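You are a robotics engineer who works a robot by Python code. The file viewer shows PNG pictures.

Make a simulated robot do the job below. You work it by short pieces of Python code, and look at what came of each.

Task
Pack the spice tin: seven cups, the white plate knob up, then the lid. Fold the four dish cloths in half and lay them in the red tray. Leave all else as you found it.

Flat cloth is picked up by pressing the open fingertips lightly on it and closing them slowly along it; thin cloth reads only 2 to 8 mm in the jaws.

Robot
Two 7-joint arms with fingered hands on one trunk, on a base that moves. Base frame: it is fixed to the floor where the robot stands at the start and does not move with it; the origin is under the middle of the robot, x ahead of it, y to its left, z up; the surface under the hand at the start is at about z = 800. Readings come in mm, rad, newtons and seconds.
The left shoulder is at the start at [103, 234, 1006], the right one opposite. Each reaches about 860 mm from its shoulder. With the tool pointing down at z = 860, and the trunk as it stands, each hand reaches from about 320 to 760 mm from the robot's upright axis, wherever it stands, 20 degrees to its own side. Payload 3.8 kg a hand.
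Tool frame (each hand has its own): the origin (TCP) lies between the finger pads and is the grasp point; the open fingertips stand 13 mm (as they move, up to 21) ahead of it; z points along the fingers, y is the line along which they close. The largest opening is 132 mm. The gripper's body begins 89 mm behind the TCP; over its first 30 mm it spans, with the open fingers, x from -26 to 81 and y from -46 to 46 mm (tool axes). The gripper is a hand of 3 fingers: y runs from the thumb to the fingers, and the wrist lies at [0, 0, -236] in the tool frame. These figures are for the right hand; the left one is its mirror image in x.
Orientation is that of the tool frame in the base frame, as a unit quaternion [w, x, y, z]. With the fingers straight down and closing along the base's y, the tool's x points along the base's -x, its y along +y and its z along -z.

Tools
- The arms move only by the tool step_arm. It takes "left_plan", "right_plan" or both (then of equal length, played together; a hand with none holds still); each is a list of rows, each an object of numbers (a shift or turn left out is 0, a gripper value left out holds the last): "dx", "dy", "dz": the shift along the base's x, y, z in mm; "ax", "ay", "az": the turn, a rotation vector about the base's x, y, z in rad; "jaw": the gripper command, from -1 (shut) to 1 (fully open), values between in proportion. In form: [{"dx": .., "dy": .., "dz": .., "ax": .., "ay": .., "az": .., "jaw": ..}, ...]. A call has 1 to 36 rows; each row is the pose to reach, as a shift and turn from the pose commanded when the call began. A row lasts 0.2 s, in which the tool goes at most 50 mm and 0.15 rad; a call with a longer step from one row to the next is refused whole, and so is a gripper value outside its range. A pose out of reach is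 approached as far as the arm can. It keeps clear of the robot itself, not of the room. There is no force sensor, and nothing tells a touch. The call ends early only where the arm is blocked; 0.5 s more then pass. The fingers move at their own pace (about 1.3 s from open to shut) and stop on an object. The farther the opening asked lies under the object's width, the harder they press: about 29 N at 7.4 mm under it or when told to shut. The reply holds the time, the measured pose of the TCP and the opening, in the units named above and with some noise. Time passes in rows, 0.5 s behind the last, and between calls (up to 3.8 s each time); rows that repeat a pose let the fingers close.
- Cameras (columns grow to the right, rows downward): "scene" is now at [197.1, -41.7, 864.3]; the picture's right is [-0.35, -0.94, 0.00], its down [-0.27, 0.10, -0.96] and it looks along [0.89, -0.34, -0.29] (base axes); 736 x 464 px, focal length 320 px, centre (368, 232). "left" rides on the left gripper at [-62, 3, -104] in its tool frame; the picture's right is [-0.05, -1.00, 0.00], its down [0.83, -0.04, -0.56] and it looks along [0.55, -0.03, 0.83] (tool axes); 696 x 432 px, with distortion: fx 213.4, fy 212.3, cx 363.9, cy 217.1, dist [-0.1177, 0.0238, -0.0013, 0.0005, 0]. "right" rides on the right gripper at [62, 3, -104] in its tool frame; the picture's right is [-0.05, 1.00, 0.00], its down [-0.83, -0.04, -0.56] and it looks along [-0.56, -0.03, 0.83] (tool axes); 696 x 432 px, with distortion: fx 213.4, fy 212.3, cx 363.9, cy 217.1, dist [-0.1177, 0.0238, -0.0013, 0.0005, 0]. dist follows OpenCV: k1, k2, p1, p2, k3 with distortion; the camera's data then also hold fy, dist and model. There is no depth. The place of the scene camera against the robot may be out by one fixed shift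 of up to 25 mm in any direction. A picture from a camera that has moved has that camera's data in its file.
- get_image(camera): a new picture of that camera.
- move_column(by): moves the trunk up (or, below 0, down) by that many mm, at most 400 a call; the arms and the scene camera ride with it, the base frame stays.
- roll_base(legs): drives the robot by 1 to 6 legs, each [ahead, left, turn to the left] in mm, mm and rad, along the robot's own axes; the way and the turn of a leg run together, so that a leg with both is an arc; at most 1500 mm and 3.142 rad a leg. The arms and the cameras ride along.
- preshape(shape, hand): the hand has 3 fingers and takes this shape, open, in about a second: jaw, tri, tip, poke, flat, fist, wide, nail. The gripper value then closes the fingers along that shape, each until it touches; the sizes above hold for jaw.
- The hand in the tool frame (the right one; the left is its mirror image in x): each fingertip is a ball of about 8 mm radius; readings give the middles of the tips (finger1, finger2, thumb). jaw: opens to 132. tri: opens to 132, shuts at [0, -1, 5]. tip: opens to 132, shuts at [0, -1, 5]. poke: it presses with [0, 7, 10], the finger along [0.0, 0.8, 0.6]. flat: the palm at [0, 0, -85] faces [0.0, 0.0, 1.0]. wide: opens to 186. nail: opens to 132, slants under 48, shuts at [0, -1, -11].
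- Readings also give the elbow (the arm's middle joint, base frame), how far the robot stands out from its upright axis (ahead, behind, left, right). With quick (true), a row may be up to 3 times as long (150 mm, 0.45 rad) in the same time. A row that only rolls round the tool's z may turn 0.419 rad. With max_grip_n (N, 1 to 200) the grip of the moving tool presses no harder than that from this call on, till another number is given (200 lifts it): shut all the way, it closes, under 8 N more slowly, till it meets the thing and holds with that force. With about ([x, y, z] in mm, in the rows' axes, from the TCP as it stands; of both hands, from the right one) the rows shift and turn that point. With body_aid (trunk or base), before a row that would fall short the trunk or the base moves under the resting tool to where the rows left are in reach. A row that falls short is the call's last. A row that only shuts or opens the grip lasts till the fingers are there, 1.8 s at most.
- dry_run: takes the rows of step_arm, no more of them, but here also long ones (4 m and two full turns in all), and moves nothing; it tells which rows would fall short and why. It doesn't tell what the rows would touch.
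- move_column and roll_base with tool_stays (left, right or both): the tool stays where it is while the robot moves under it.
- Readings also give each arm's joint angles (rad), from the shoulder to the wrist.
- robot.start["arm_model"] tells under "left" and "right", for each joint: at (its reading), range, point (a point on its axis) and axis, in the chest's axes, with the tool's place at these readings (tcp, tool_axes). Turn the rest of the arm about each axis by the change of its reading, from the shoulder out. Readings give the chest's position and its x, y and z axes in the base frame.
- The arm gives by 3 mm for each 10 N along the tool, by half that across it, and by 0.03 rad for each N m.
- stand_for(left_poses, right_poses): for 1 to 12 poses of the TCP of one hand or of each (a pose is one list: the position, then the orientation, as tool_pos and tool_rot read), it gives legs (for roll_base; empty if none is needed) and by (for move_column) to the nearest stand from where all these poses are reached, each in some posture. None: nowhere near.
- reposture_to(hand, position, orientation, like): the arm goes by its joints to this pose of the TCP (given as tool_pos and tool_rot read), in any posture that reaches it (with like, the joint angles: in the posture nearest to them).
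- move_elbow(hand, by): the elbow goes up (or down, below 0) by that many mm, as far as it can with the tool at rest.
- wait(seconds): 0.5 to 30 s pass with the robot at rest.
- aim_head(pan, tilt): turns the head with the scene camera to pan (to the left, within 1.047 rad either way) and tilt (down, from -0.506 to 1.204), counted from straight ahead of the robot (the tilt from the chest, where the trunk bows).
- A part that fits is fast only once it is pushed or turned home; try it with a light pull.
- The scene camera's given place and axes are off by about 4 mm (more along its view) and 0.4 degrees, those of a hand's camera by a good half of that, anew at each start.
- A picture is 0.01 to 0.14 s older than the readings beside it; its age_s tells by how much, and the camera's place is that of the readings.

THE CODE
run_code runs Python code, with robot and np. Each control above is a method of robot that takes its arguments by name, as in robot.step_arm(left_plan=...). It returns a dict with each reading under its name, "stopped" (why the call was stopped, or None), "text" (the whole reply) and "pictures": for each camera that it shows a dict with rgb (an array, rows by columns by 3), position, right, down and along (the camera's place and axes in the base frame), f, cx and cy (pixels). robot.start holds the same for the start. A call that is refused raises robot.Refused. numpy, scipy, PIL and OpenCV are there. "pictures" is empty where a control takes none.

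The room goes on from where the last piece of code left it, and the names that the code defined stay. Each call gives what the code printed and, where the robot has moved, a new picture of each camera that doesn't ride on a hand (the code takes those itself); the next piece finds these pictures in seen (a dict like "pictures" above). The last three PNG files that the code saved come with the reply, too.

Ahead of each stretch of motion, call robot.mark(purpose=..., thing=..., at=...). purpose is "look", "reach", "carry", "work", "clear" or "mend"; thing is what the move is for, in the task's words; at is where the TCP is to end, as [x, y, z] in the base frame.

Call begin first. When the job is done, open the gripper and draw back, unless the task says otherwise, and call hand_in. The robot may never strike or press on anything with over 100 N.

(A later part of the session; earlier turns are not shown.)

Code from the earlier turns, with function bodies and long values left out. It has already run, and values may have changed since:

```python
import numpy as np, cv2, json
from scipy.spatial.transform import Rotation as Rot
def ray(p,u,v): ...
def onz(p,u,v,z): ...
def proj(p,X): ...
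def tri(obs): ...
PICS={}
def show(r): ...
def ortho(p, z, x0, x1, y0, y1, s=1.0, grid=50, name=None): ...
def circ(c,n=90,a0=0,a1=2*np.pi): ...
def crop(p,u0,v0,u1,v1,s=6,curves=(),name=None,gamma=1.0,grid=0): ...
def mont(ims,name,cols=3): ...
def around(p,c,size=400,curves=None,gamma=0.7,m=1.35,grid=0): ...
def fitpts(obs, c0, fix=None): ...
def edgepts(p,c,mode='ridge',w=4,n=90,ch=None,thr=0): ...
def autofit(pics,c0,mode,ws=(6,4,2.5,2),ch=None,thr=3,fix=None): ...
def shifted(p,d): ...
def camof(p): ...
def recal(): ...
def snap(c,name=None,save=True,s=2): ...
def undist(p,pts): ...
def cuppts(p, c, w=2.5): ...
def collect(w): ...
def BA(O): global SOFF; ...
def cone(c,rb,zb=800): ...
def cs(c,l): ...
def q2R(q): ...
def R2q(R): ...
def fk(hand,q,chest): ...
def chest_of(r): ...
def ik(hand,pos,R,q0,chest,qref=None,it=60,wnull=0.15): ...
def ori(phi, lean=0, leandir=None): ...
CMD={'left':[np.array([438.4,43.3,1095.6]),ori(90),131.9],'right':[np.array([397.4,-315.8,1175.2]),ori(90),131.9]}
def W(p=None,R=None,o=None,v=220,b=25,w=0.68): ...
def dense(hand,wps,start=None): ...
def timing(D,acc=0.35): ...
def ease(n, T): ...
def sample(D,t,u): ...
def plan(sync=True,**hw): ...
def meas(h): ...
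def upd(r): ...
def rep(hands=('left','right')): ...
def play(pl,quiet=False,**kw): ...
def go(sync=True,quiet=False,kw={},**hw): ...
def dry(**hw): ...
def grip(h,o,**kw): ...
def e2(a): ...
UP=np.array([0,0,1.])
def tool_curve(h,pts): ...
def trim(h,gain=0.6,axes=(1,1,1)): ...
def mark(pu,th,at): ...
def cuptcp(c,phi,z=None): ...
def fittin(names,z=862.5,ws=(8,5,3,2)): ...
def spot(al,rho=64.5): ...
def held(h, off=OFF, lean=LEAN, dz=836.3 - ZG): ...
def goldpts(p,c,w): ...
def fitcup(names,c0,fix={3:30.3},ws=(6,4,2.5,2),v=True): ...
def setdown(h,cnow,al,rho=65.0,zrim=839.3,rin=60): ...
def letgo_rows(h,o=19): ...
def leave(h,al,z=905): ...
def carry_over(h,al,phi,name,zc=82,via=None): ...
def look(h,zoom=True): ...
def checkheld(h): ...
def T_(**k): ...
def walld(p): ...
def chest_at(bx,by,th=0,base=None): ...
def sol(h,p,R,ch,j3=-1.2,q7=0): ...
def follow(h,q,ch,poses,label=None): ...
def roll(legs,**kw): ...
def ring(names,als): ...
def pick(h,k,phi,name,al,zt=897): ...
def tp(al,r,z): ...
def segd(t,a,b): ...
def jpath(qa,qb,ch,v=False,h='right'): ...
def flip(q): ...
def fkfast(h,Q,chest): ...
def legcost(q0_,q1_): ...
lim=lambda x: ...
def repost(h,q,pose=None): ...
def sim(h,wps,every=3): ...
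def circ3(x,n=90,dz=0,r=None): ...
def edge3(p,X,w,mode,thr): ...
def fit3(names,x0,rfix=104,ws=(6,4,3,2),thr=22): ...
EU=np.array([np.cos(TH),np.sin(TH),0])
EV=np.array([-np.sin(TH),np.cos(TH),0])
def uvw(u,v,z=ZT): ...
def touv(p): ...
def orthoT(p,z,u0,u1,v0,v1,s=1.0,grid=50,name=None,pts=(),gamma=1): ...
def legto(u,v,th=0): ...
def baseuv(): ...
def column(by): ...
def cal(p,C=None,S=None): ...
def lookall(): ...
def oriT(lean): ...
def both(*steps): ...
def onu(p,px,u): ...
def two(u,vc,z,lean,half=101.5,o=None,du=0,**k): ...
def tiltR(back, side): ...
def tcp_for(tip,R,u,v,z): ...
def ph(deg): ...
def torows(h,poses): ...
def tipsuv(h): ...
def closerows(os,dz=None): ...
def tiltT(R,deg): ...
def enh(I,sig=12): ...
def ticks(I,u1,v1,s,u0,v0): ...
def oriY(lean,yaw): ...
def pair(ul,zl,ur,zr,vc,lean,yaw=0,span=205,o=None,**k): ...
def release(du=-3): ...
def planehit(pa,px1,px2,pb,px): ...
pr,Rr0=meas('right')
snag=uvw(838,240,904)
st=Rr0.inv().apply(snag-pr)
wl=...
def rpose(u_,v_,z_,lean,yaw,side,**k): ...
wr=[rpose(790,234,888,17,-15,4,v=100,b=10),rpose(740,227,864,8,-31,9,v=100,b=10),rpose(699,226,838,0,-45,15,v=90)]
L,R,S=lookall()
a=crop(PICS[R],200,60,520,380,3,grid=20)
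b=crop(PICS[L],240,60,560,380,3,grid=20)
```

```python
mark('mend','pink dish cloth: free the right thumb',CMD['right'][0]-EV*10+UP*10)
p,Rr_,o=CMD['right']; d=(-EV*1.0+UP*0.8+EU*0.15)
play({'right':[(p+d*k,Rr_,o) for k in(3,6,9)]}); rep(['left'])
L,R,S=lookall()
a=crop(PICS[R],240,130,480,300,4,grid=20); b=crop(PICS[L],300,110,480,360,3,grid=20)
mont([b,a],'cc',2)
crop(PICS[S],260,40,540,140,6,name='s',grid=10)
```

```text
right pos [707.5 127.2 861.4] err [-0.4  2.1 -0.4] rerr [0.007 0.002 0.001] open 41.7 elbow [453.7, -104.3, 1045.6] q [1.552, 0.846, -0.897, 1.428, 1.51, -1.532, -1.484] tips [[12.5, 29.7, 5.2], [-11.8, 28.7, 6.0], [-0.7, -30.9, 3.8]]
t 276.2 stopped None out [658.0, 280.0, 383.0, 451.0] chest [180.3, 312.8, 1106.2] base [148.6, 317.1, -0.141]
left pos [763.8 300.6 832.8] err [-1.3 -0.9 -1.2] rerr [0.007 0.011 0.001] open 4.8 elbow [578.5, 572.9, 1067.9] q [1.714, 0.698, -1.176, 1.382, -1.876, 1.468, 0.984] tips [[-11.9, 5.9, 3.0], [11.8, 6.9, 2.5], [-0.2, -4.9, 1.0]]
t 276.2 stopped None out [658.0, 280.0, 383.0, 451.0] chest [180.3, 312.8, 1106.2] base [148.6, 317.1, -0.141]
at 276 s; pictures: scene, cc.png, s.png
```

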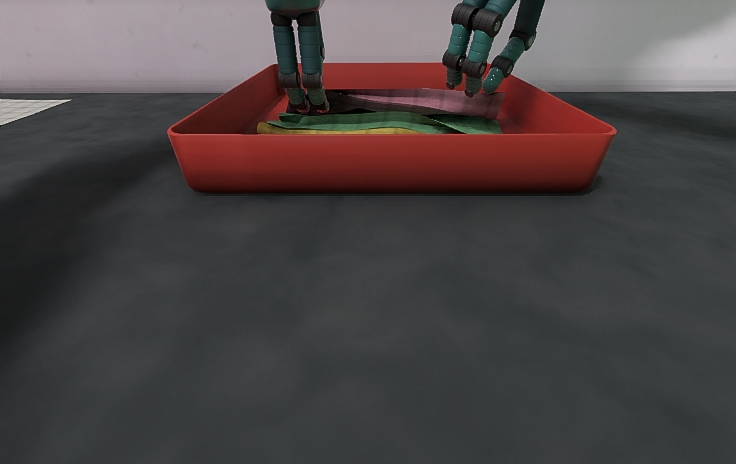

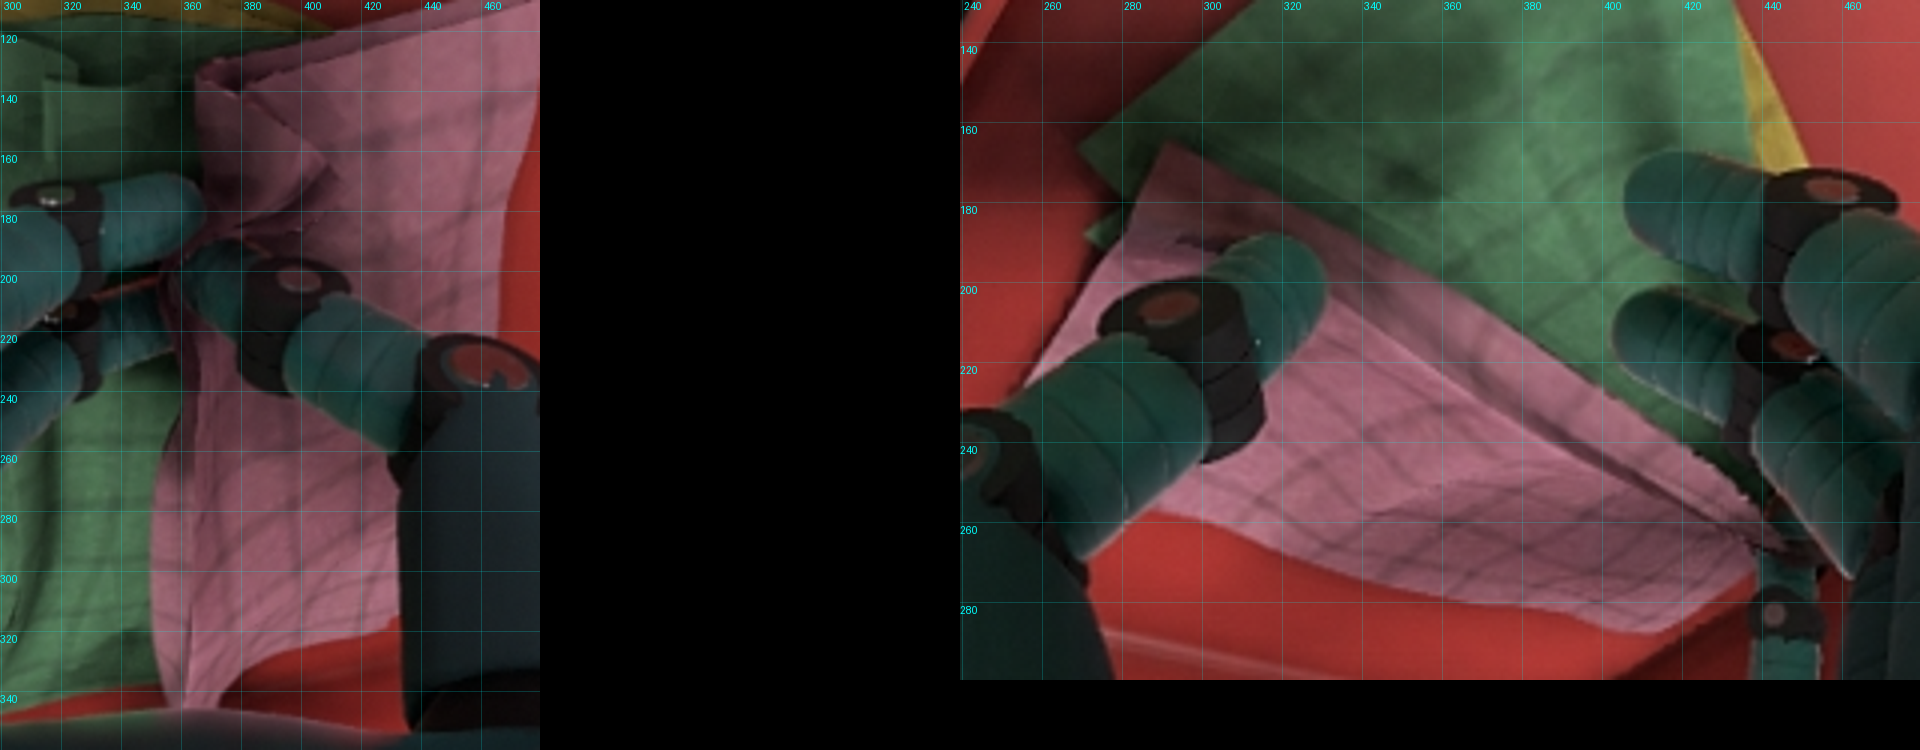

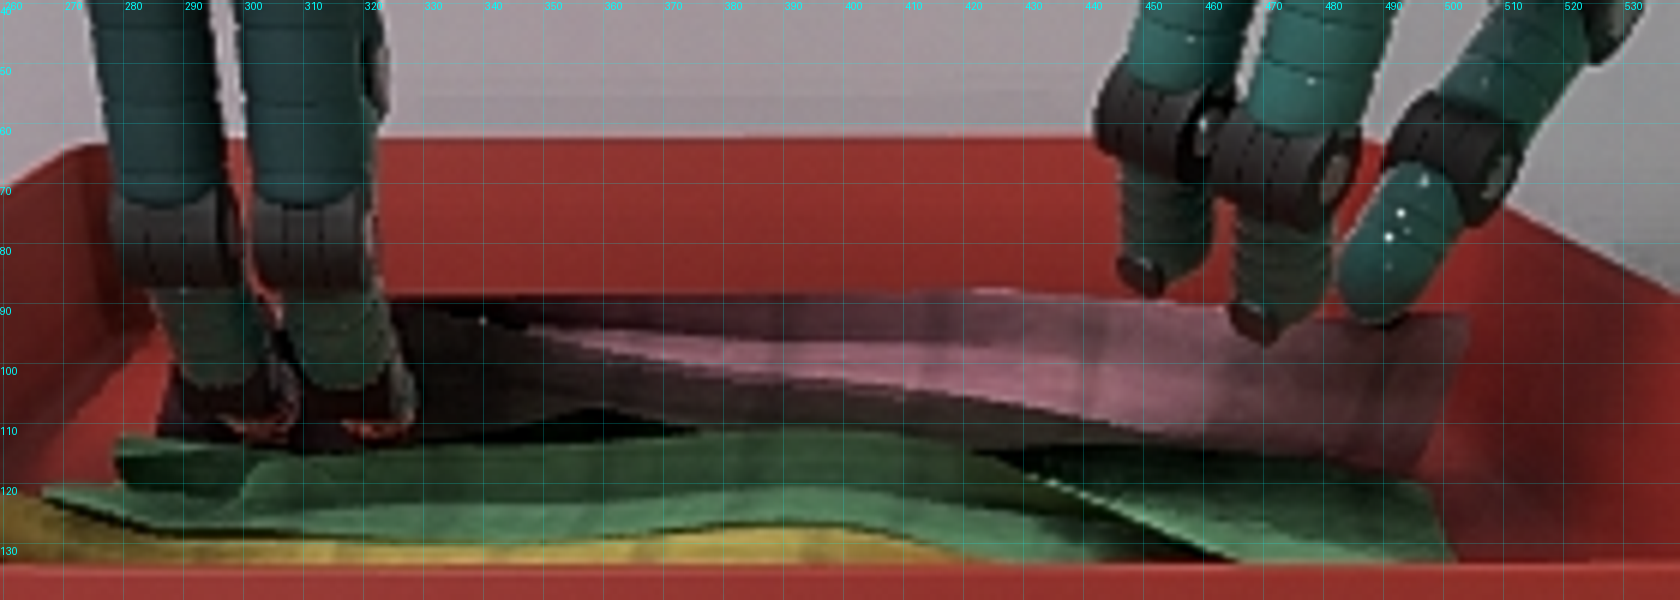

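```python
p,Rr_,o=CMD['right']; d=(-EV*1.0+UP*0.45+EU*0.1)
play({'right':[(p+d*k,Rr_,o) for k in(3.3,6.6,10)]}); rep(['left'])
L,R,S=lookall()
a=crop(PICS[R],240,130,480,300,4,grid=20); b=crop(PICS[L],300,110,480,360,3,grid=20)
mont([b,a],'cc',2)
crop(PICS[S],260,40,540,140,6,name='s',grid=10)
```

```text
right pos [707.6 118.8 865.6] err [ 0.3  3.7 -0.7] rerr [ 0.011  0.002 -0.001] open 43.2 elbow [449.1, -109.7, 1048.5] q [1.55, 0.864, -0.887, 1.429, 1.52, -1.539, -1.499] tips [[12.5, 29.7, 5.2], [-11.8, 28.7, 6.0], [-0.4, -30.6, 3.6]]
t 277.3 stopped None out [658.0, 280.0, 382.0, 456.0] chest [180.4, 312.9, 1106.2] base [148.6, 317.1, -0.141]
left pos [763.8 298.6 834.3] err [-1.3 -2.9  0.3] rerr [0.004 0.011 0.001] open 4.8 elbow [578.5, 572.9, 1067.9] q [1.716, 0.696, -1.176, 1.382, -1.876, 1.468, 0.986] tips [[-11.9, 5.9, 3.0], [11.8, 6.9, 2.5], [-0.2, -4.9, 1.0]]
t 277.3 stopped None out [658.0, 280.0, 382.0, 456.0] chest [180.4, 312.9, 1106.2] base [148.6, 317.1, -0.141]
at 277 s; pictures: scene, cc.png, s.png
```

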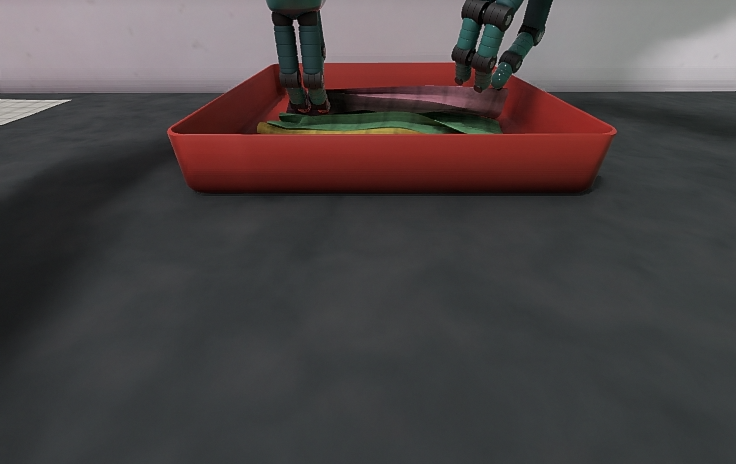

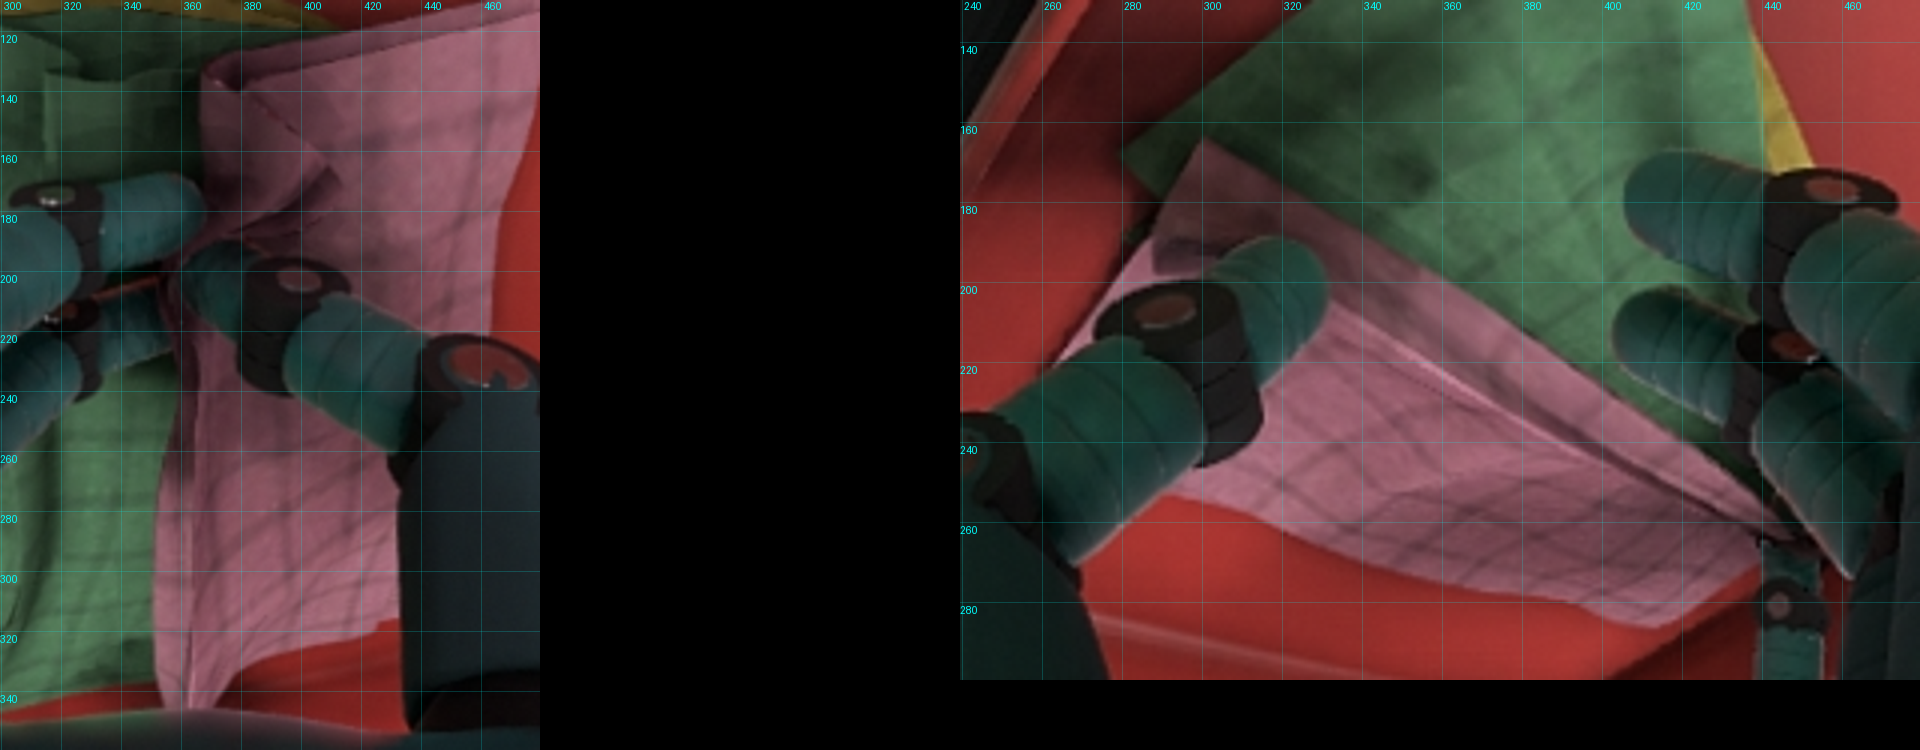

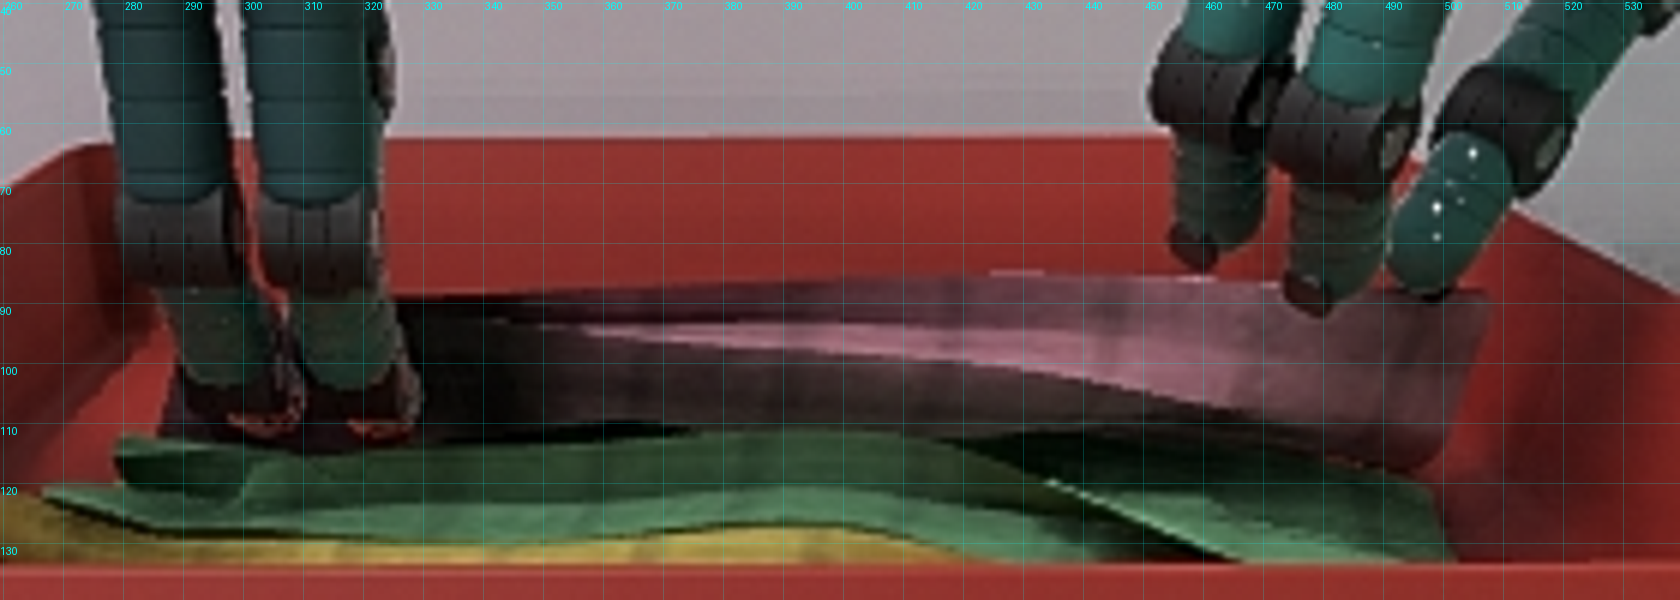

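```python
p,Rr_,o=CMD['right']; sn=p+Rr_.apply(st); u_,v_=touv(sn); z_=sn[2]; print(u_,v_,z_)
wr=[rpose(u_,v_-1,z_,0,-45,27,v=40,b=1,w=0.5),rpose(u_,v_-7,z_+1,0,-45,42,v=25,w=0.5)]
for b in wr:
    for nm,q in dict(cam=[81,0,-89],cam2=[81,0,-120],tk=[0,-62,-50],body=[0,-46,-89],wrist=[0,0,-236]).items(): X=b['p']+b['R'].apply(q); print('   ',nm,touv(X).round(0),X[2].round(0))
dry(right=wr)
```

```text
701.3499999999998 207.0 849.7
    cam [624. 126.] 922.0
    cam2 [624. 112.] 950.0
    tk [725. 155.] 894.0
    body [714. 148.] 934.0
    wrist [681. 110.] 1079.0
    cam [624. 104.] 900.0
    cam2 [624.  83.] 923.0
    tk [725. 140.] 880.0
    body [714. 122.] 917.0
    wrist [681.  48.] 1048.0
6 rows: every row is in reach
at 277 s; pictures: scene
```

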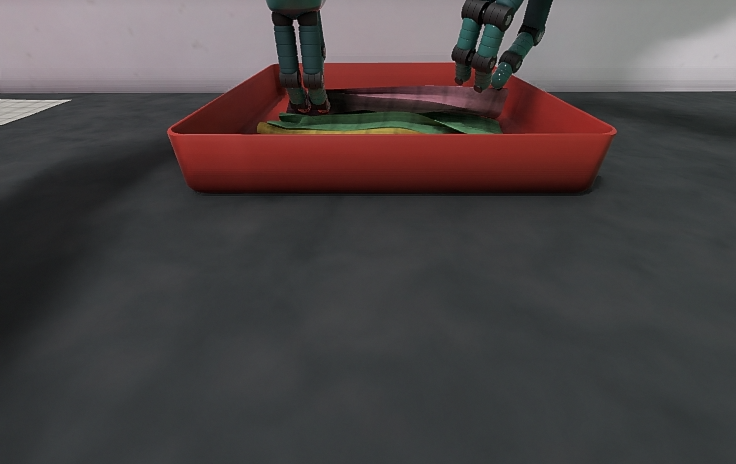

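```python
wr=[rpose(u_,v_-0.5,z_+4,0,-45,27,v=40,b=1,w=0.5),rpose(u_,v_-5.5,z_+8,0,-45,42,v=25,w=0.5)]
go(right=wr); rep(['left'])
L,R,S=lookall()
a=crop(PICS[R],240,100,480,300,4,grid=20); b=crop(PICS[L],300,110,480,360,3,grid=20)
mont([b,a],'cc',2)
crop(PICS[S],260,30,580,140,5,name='s',grid=10)
```

```text
right pos [705.  104.9 878.6] err [-0.1  4.3 -0.7] rerr [0.014 0.005 0.006] open 43.9 elbow [402.1, -149.1, 1007.3] q [1.3, 0.96, -0.648, 1.403, 1.833, -1.339, -1.792] tips [[12.5, 29.7, 5.2], [-11.8, 28.7, 6.0], [0.4, -31.9, 4.4]]
t 279.1 stopped None out [657.0, 280.0, 382.0, 506.0] chest [180.2, 312.9, 1106.5] base [148.6, 317.1, -0.141]
left pos [763.7 297.6 835.3] err [-1.4 -3.9  1.3] rerr [ 0.002  0.011 -0.002] open 4.8 elbow [578.4, 572.8, 1067.4] q [1.716, 0.695, -1.176, 1.381, -1.876, 1.466, 0.986] tips [[-11.9, 5.9, 3.0], [11.8, 6.9, 2.5], [-0.2, -4.9, 1.0]]
t 279.1 stopped None out [657.0, 280.0, 382.0, 506.0] chest [180.2, 312.9, 1106.5] base [148.6, 317.1, -0.141]
at 279 s; pictures: scene, cc.png, s.png
```

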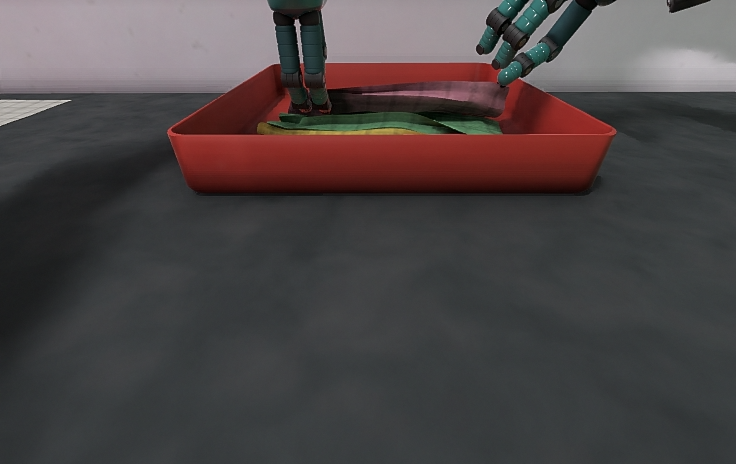

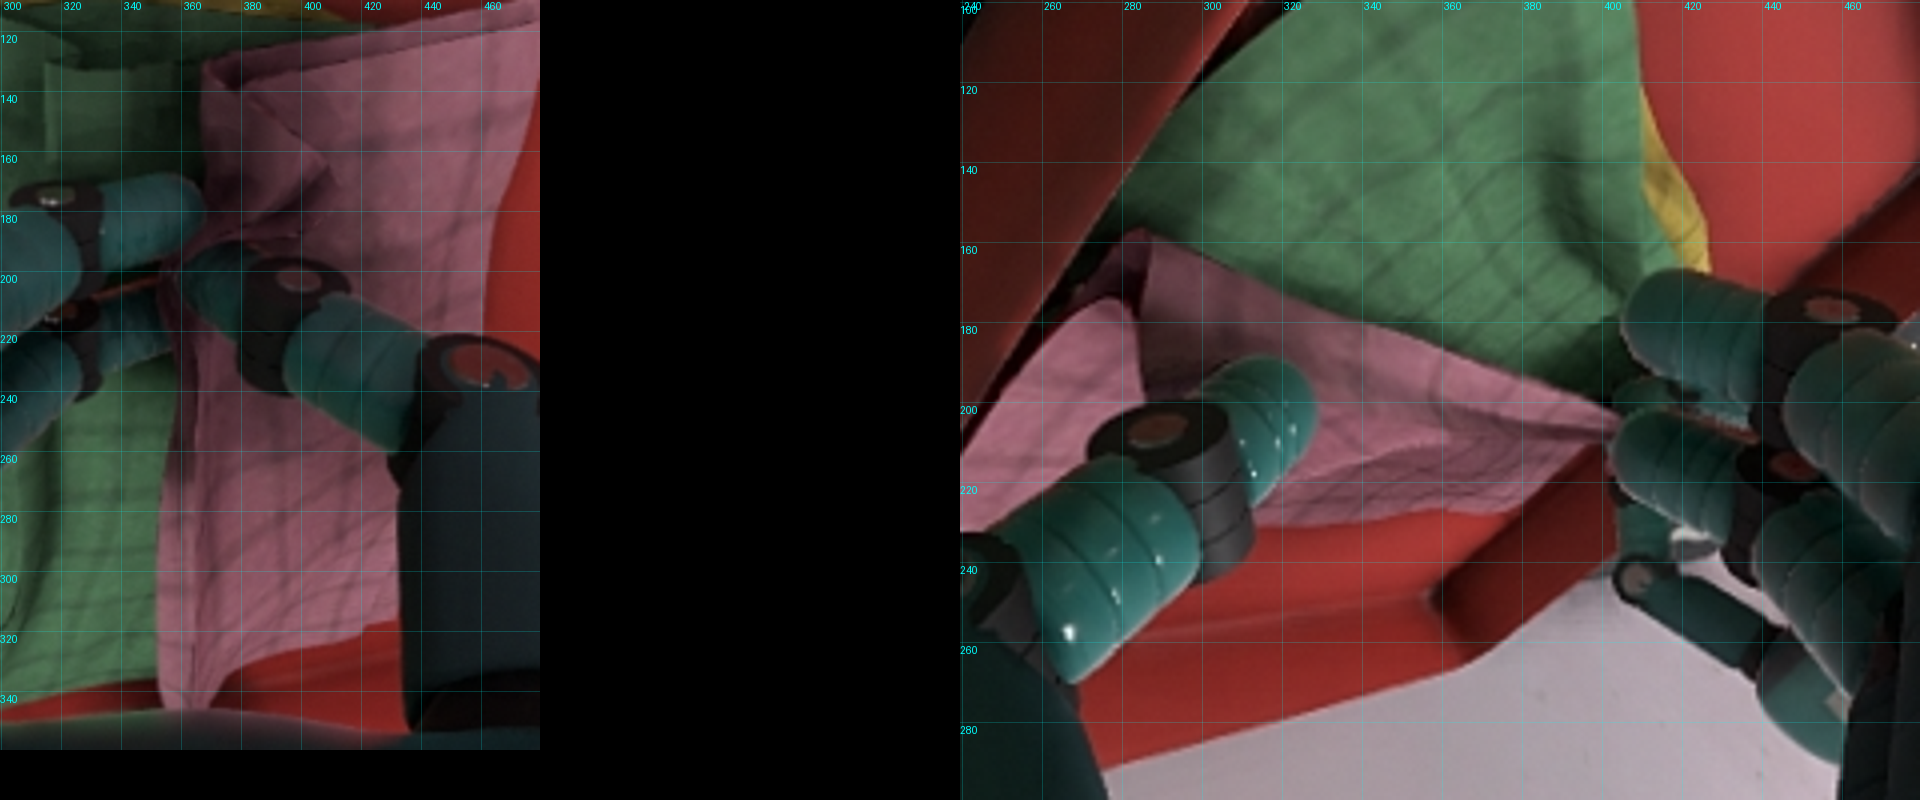

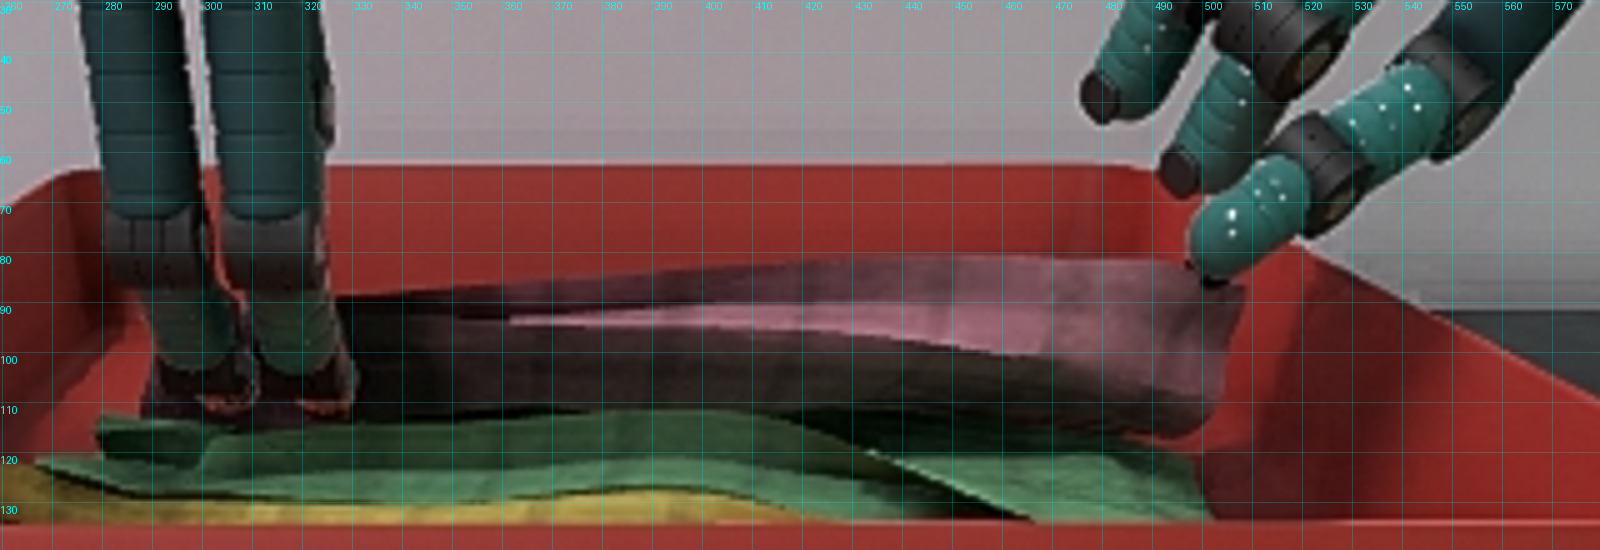

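```python
p,Rr_,o=CMD['right']; d=(-EV*1.0+UP*0.35)
play({'right':[(p+d*k,Rr_,o) for k in(2,4,6,8)]}); rep(['left'])
L,R,S=lookall()
a=crop(PICS[R],240,100,480,300,4,grid=20); b=crop(PICS[L],300,110,480,360,3,grid=20)
mont([b,a],'cc',2)
crop(PICS[S],260,30,580,140,5,name='s',grid=10)
```

```text
right pos [703.6  99.5 881. ] err [-0.3  6.8 -1.1] rerr [0.02  0.005 0.01 ] open 41.0 elbow [402.3, -154.7, 1011.9] q [1.295, 0.97, -0.639, 1.398, 1.843, -1.351, -1.806] tips [[12.5, 29.7, 5.2], [-11.8, 28.7, 6.0], [-0.1, -30.1, 5.3]]
t 280.2 stopped None out [657.0, 280.0, 380.0, 509.0] chest [180.3, 312.8, 1106.5] base [148.6, 317.1, -0.141]
left pos [763.7 296.6 835.2] err [-1.4 -4.9  1.2] rerr [ 0.     0.01  -0.004] open 4.8 elbow [578.1, 573.1, 1070.1] q [1.716, 0.689, -1.175, 1.379, -1.874, 1.464, 0.984] tips [[-11.9, 5.9, 3.0], [11.8, 6.9, 2.5], [-0.2, -4.9, 1.0]]
t 280.2 stopped None out [657.0, 280.0, 380.0, 509.0] chest [180.3, 312.8, 1106.5] base [148.6, 317.1, -0.141]
at 280 s; pictures: scene, cc.png, s.png
```

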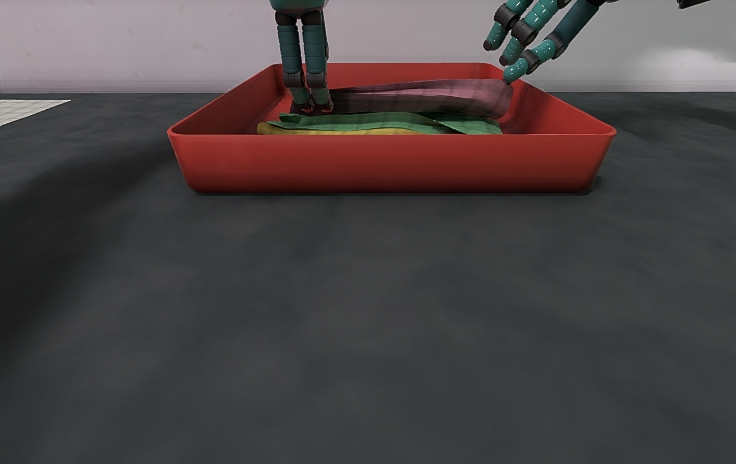

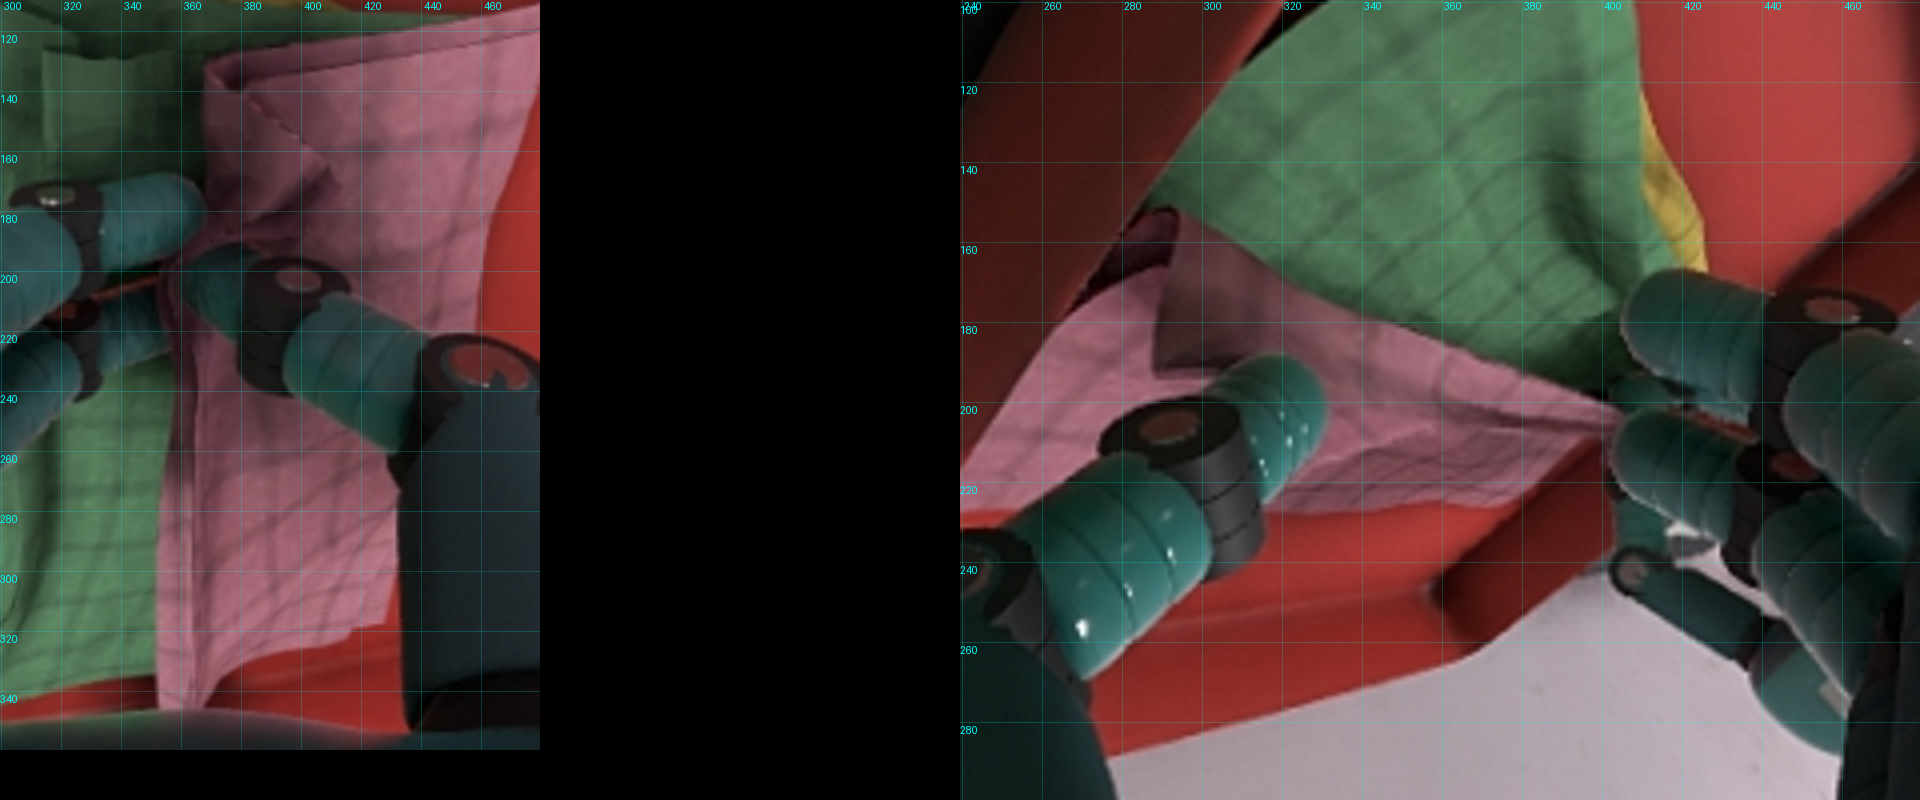

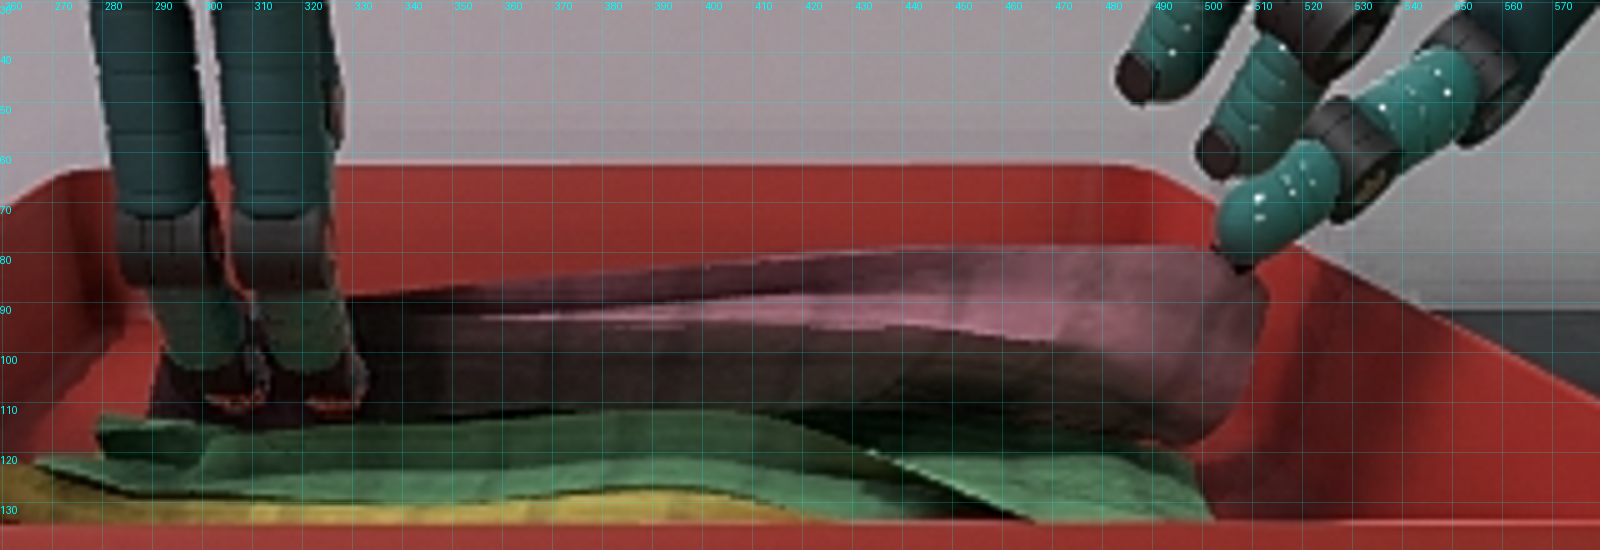

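```python
for k in list(PICS.keys())[-33:]:
    p=PICS[k]
    if k[0]=='R': print(k,touv(np.array(p['position'])).round(0),round(p['position'][2]))
```

```text
R83 [700. 176.] 1100
R84 [658. 166.] 928
R85 [661. 165.] 932
R86 [766. 177.] 997
R87 [766. 177.] 997
R88 [766. 177.] 997
R89 [632. 176.] 943
R90 [635. 166.] 950
R91 [635. 157.] 954
R92 [636. 111.] 926
R93 [635. 105.] 929
at 280 s; pictures: none, as the robot has not moved
```

```python
ims=[crop(PICS['R86'],325,325,425,375,12,gamma=0.6),crop(PICS['R87'],395,285,455,345,10,gamma=0.6),crop(PICS['R86'],285,170,345,220,12,gamma=0.6),crop(PICS[S],480,35,540,100,10,gamma=0.7)]
mont(ims,'c',2)
mont([crop(PICS[k],*b,10,gamma=0.7) for k,b in(('S89',(455,70,515,130)),('S90',(460,60,520,120)),('S91',(470,60,530,120)),('S92',(475,55,535,115)),('S93',(480,55,540,115)),('S87',(305,60,385,120)))],'c2',3)
```

```text
at 280 s; pictures: none, as the robot has not moved
```

View /tmp/c.png

```text
The path /tmp/c.png does not exist. Please provide a valid path.
```

```python
import os; print(os.getcwd())
ims=[crop(PICS['R86'],325,325,425,375,9,gamma=0.6),crop(PICS['R87'],395,285,455,345,9,gamma=0.6),crop(PICS['R86'],285,170,345,220,10,gamma=0.6),crop(PICS[S],480,35,540,100,9,gamma=0.7)]
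mont(ims,'c',2)
mont([crop(PICS[k],*b,10,gamma=0.7) for k,b in(('S89',(455,70,515,130)),('S90',(460,60,520,120)),('S91',(470,60,530,120)),('S92',(475,55,535,115)),('S93',(480,55,540,115)),('S87',(305,60,365,120)))],'c2',3)
```

```text
/workdir/runs/start0
at 280 s; pictures: c.png, c2.png
```

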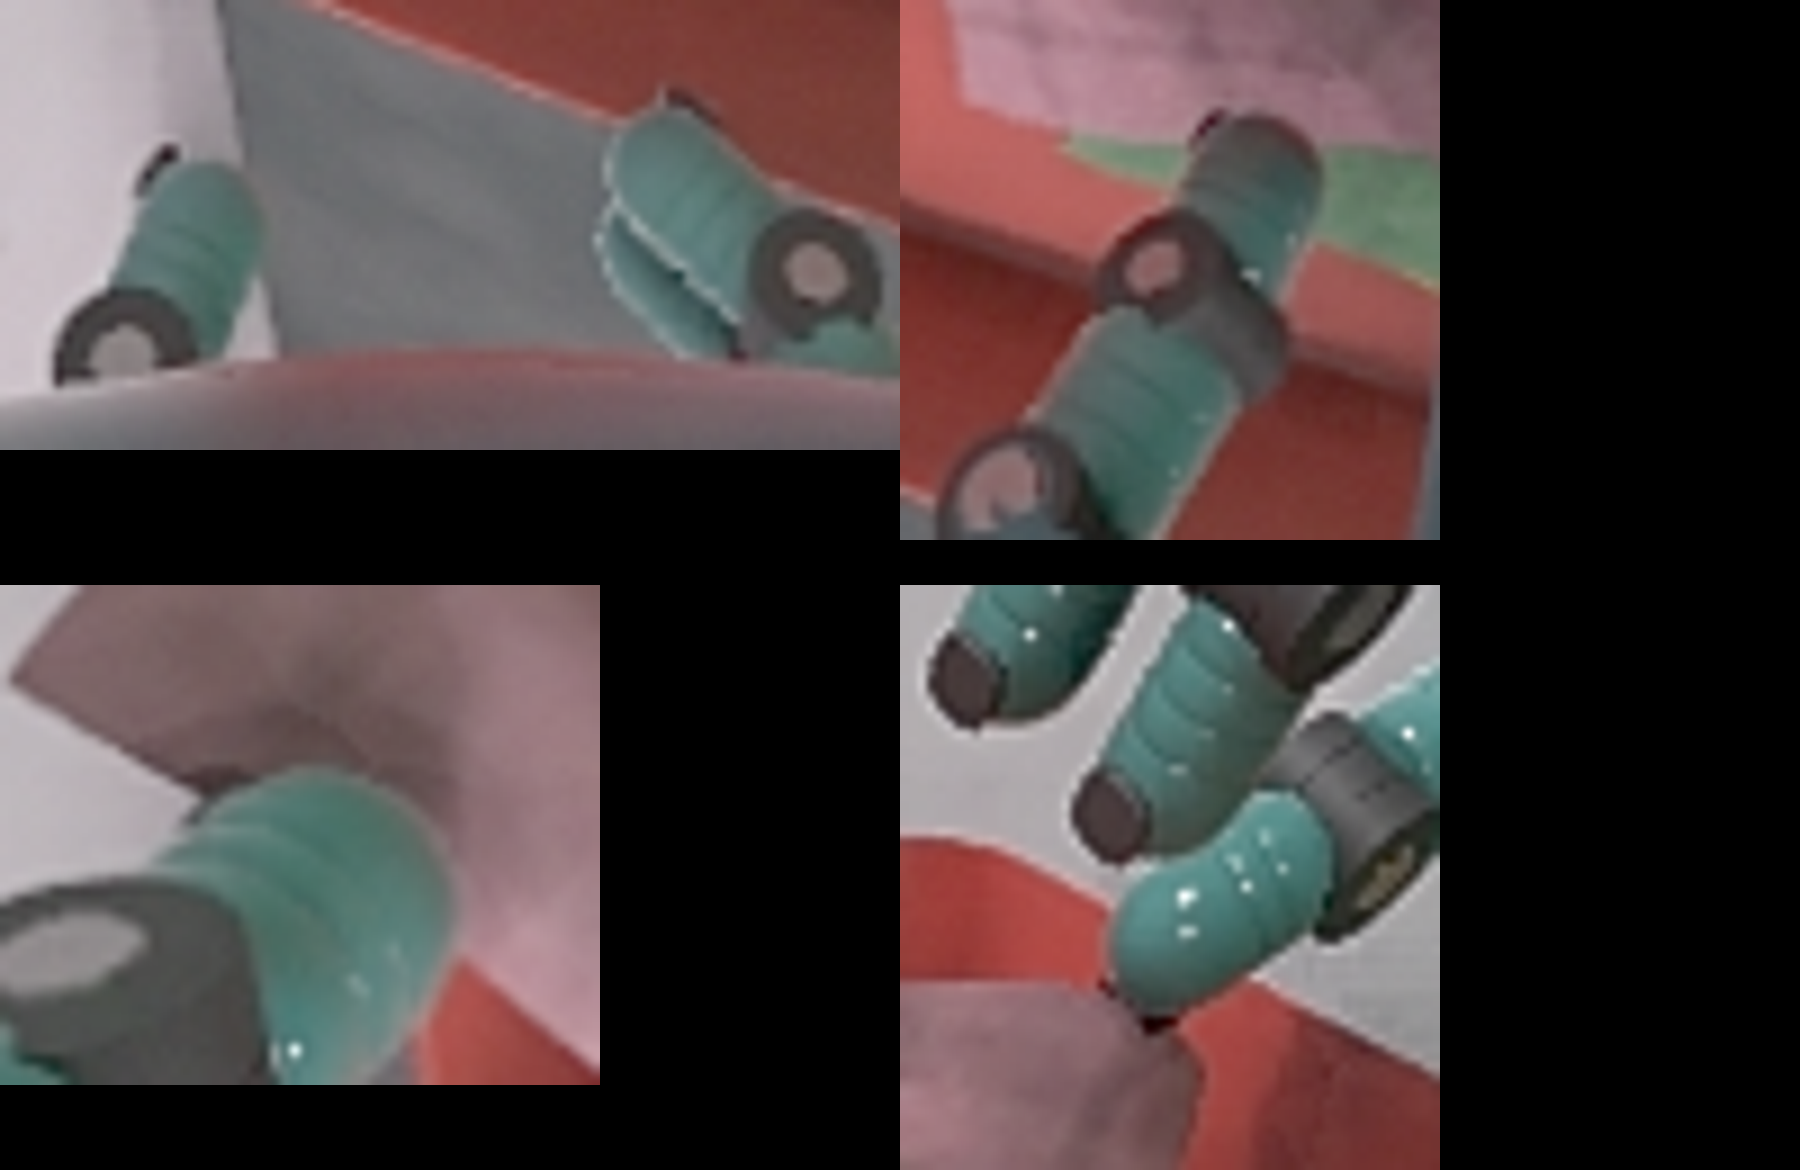

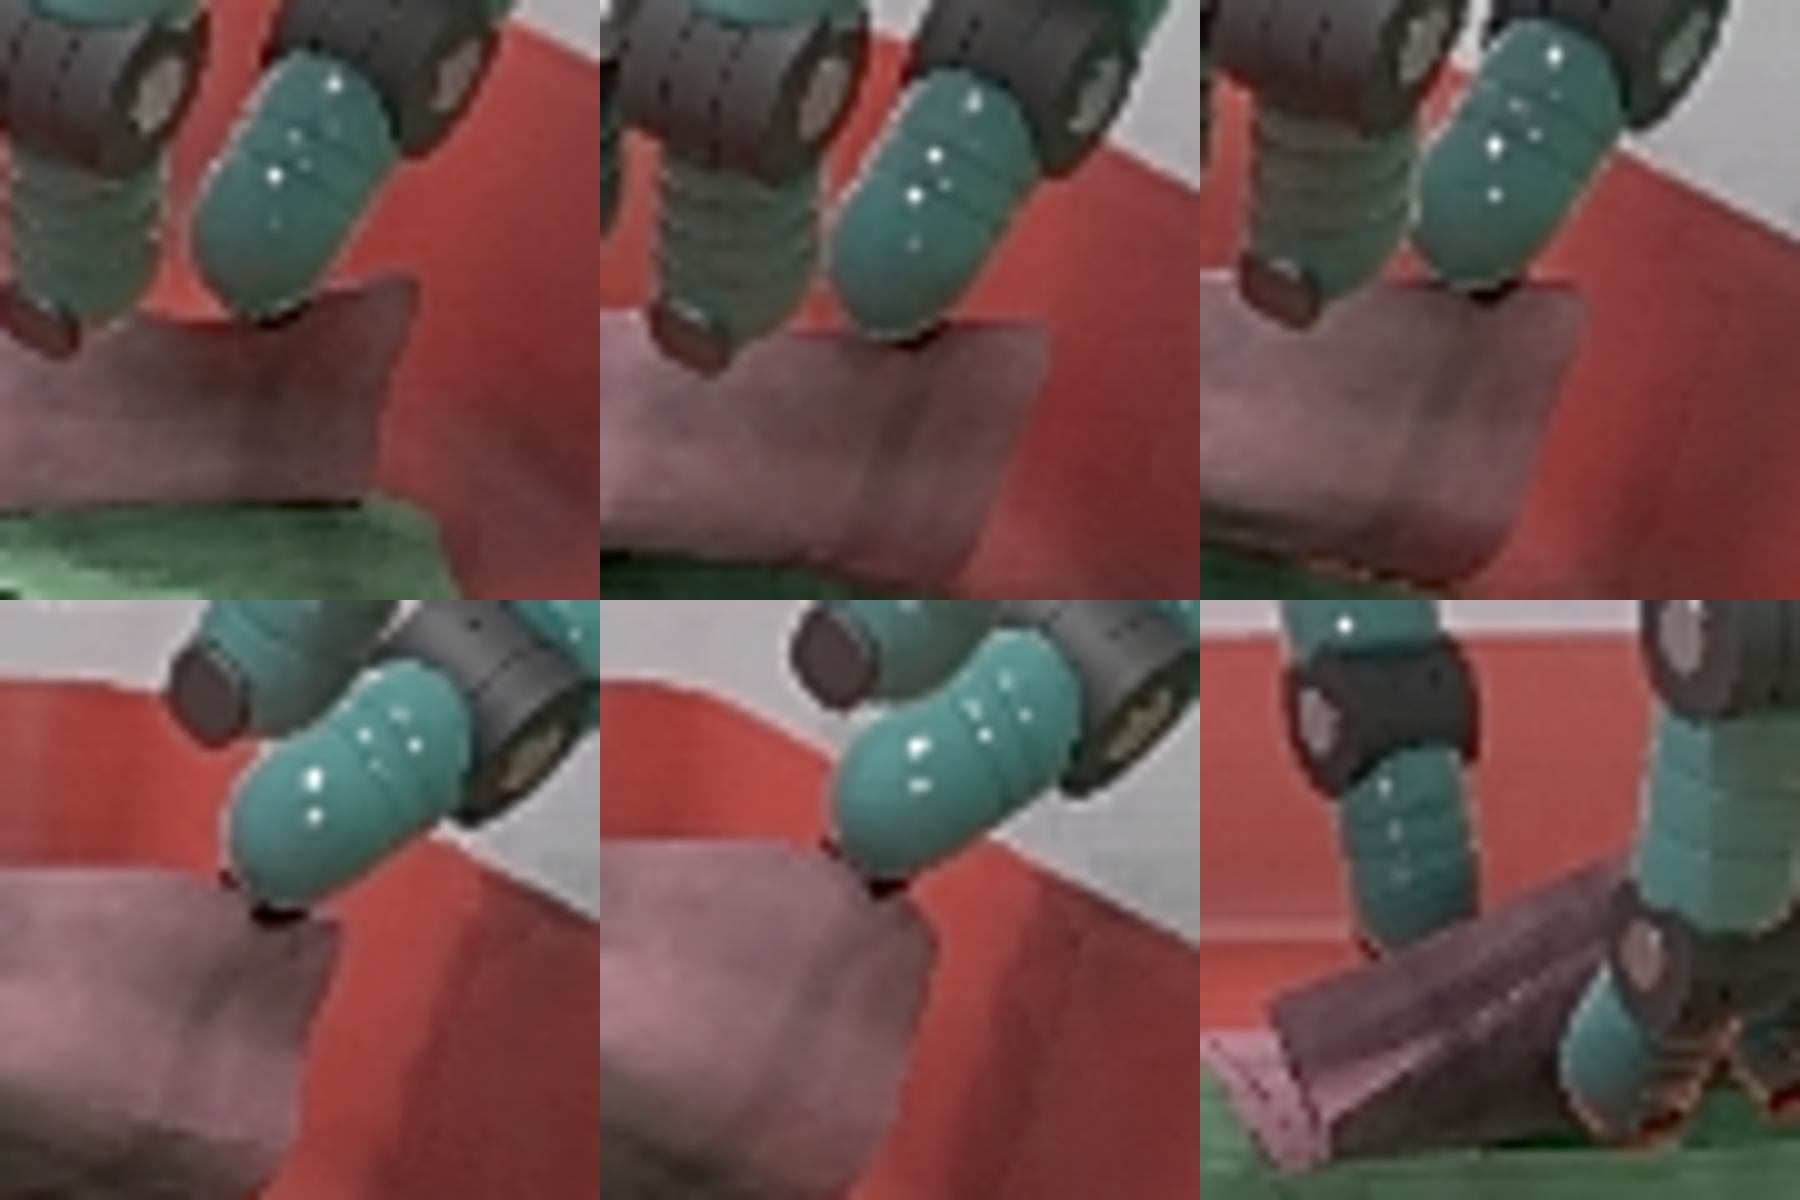

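```python
mark('mend','pink dish cloth: ease the pull, take the fold next to the thumb',uvw(705,273,843))
st=np.array([0,-31,13.5])
p,Rr_,o=CMD['right']; sn=p+Rr_.apply(st); print(touv(sn),sn[2])
wr=[rpose(701,222,854,0,-45,40,v=60)]
go(right=wr,quiet=True)
p,Rr_,o=CMD['left']
play({'left':[(p+UP*dz+EU*du,oriY(ln,-3),o) for dz,o,du,ln in[(0.5,14,-2,11),(2.5,26,-4,9),(6,36,-4,7)]]},quiet=True); rep()
L,R,S=lookall()
a=crop(PICS[R],200,100,480,340,3,grid=20); b=crop(PICS[L],260,80,520,360,3,grid=20)
mont([b,a],'cc',2)
crop(PICS[S],260,30,580,140,5,name='s',grid=10)
```

```text
[703.3258 191.9992] 857.3573897191279
left pos [761.5 301.4 839.6] err [ 0.3 -0.7 -0.4] rerr [-0.     0.014  0.003] open 34.7 elbow [579.3, 563.3, 1071.7] q [1.733, 0.67, -1.159, 1.292, -1.794, 1.524, 0.918] tips [[-12.0, 25.9, 6.4], [12.0, 26.1, 4.5], [-0.1, -26.6, 4.1]]
right pos [706.5 125.2 879.3] err [0.2 1.7 0.9] rerr [0.01  0.002 0.003] open 44.2 elbow [412.3, -145.2, 1010.0] q [1.33, 0.934, -0.674, 1.435, 1.775, -1.332, -1.717] tips [[12.5, 29.7, 5.2], [-11.8, 28.7, 6.0], [0.1, -31.6, 4.0]]
t 283.3 stopped None out [670.0, 280.0, 374.0, 498.0] chest [180.3, 312.9, 1106.5] base [148.6, 317.1, -0.141]
at 283 s; pictures: scene, cc.png, s.png
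```

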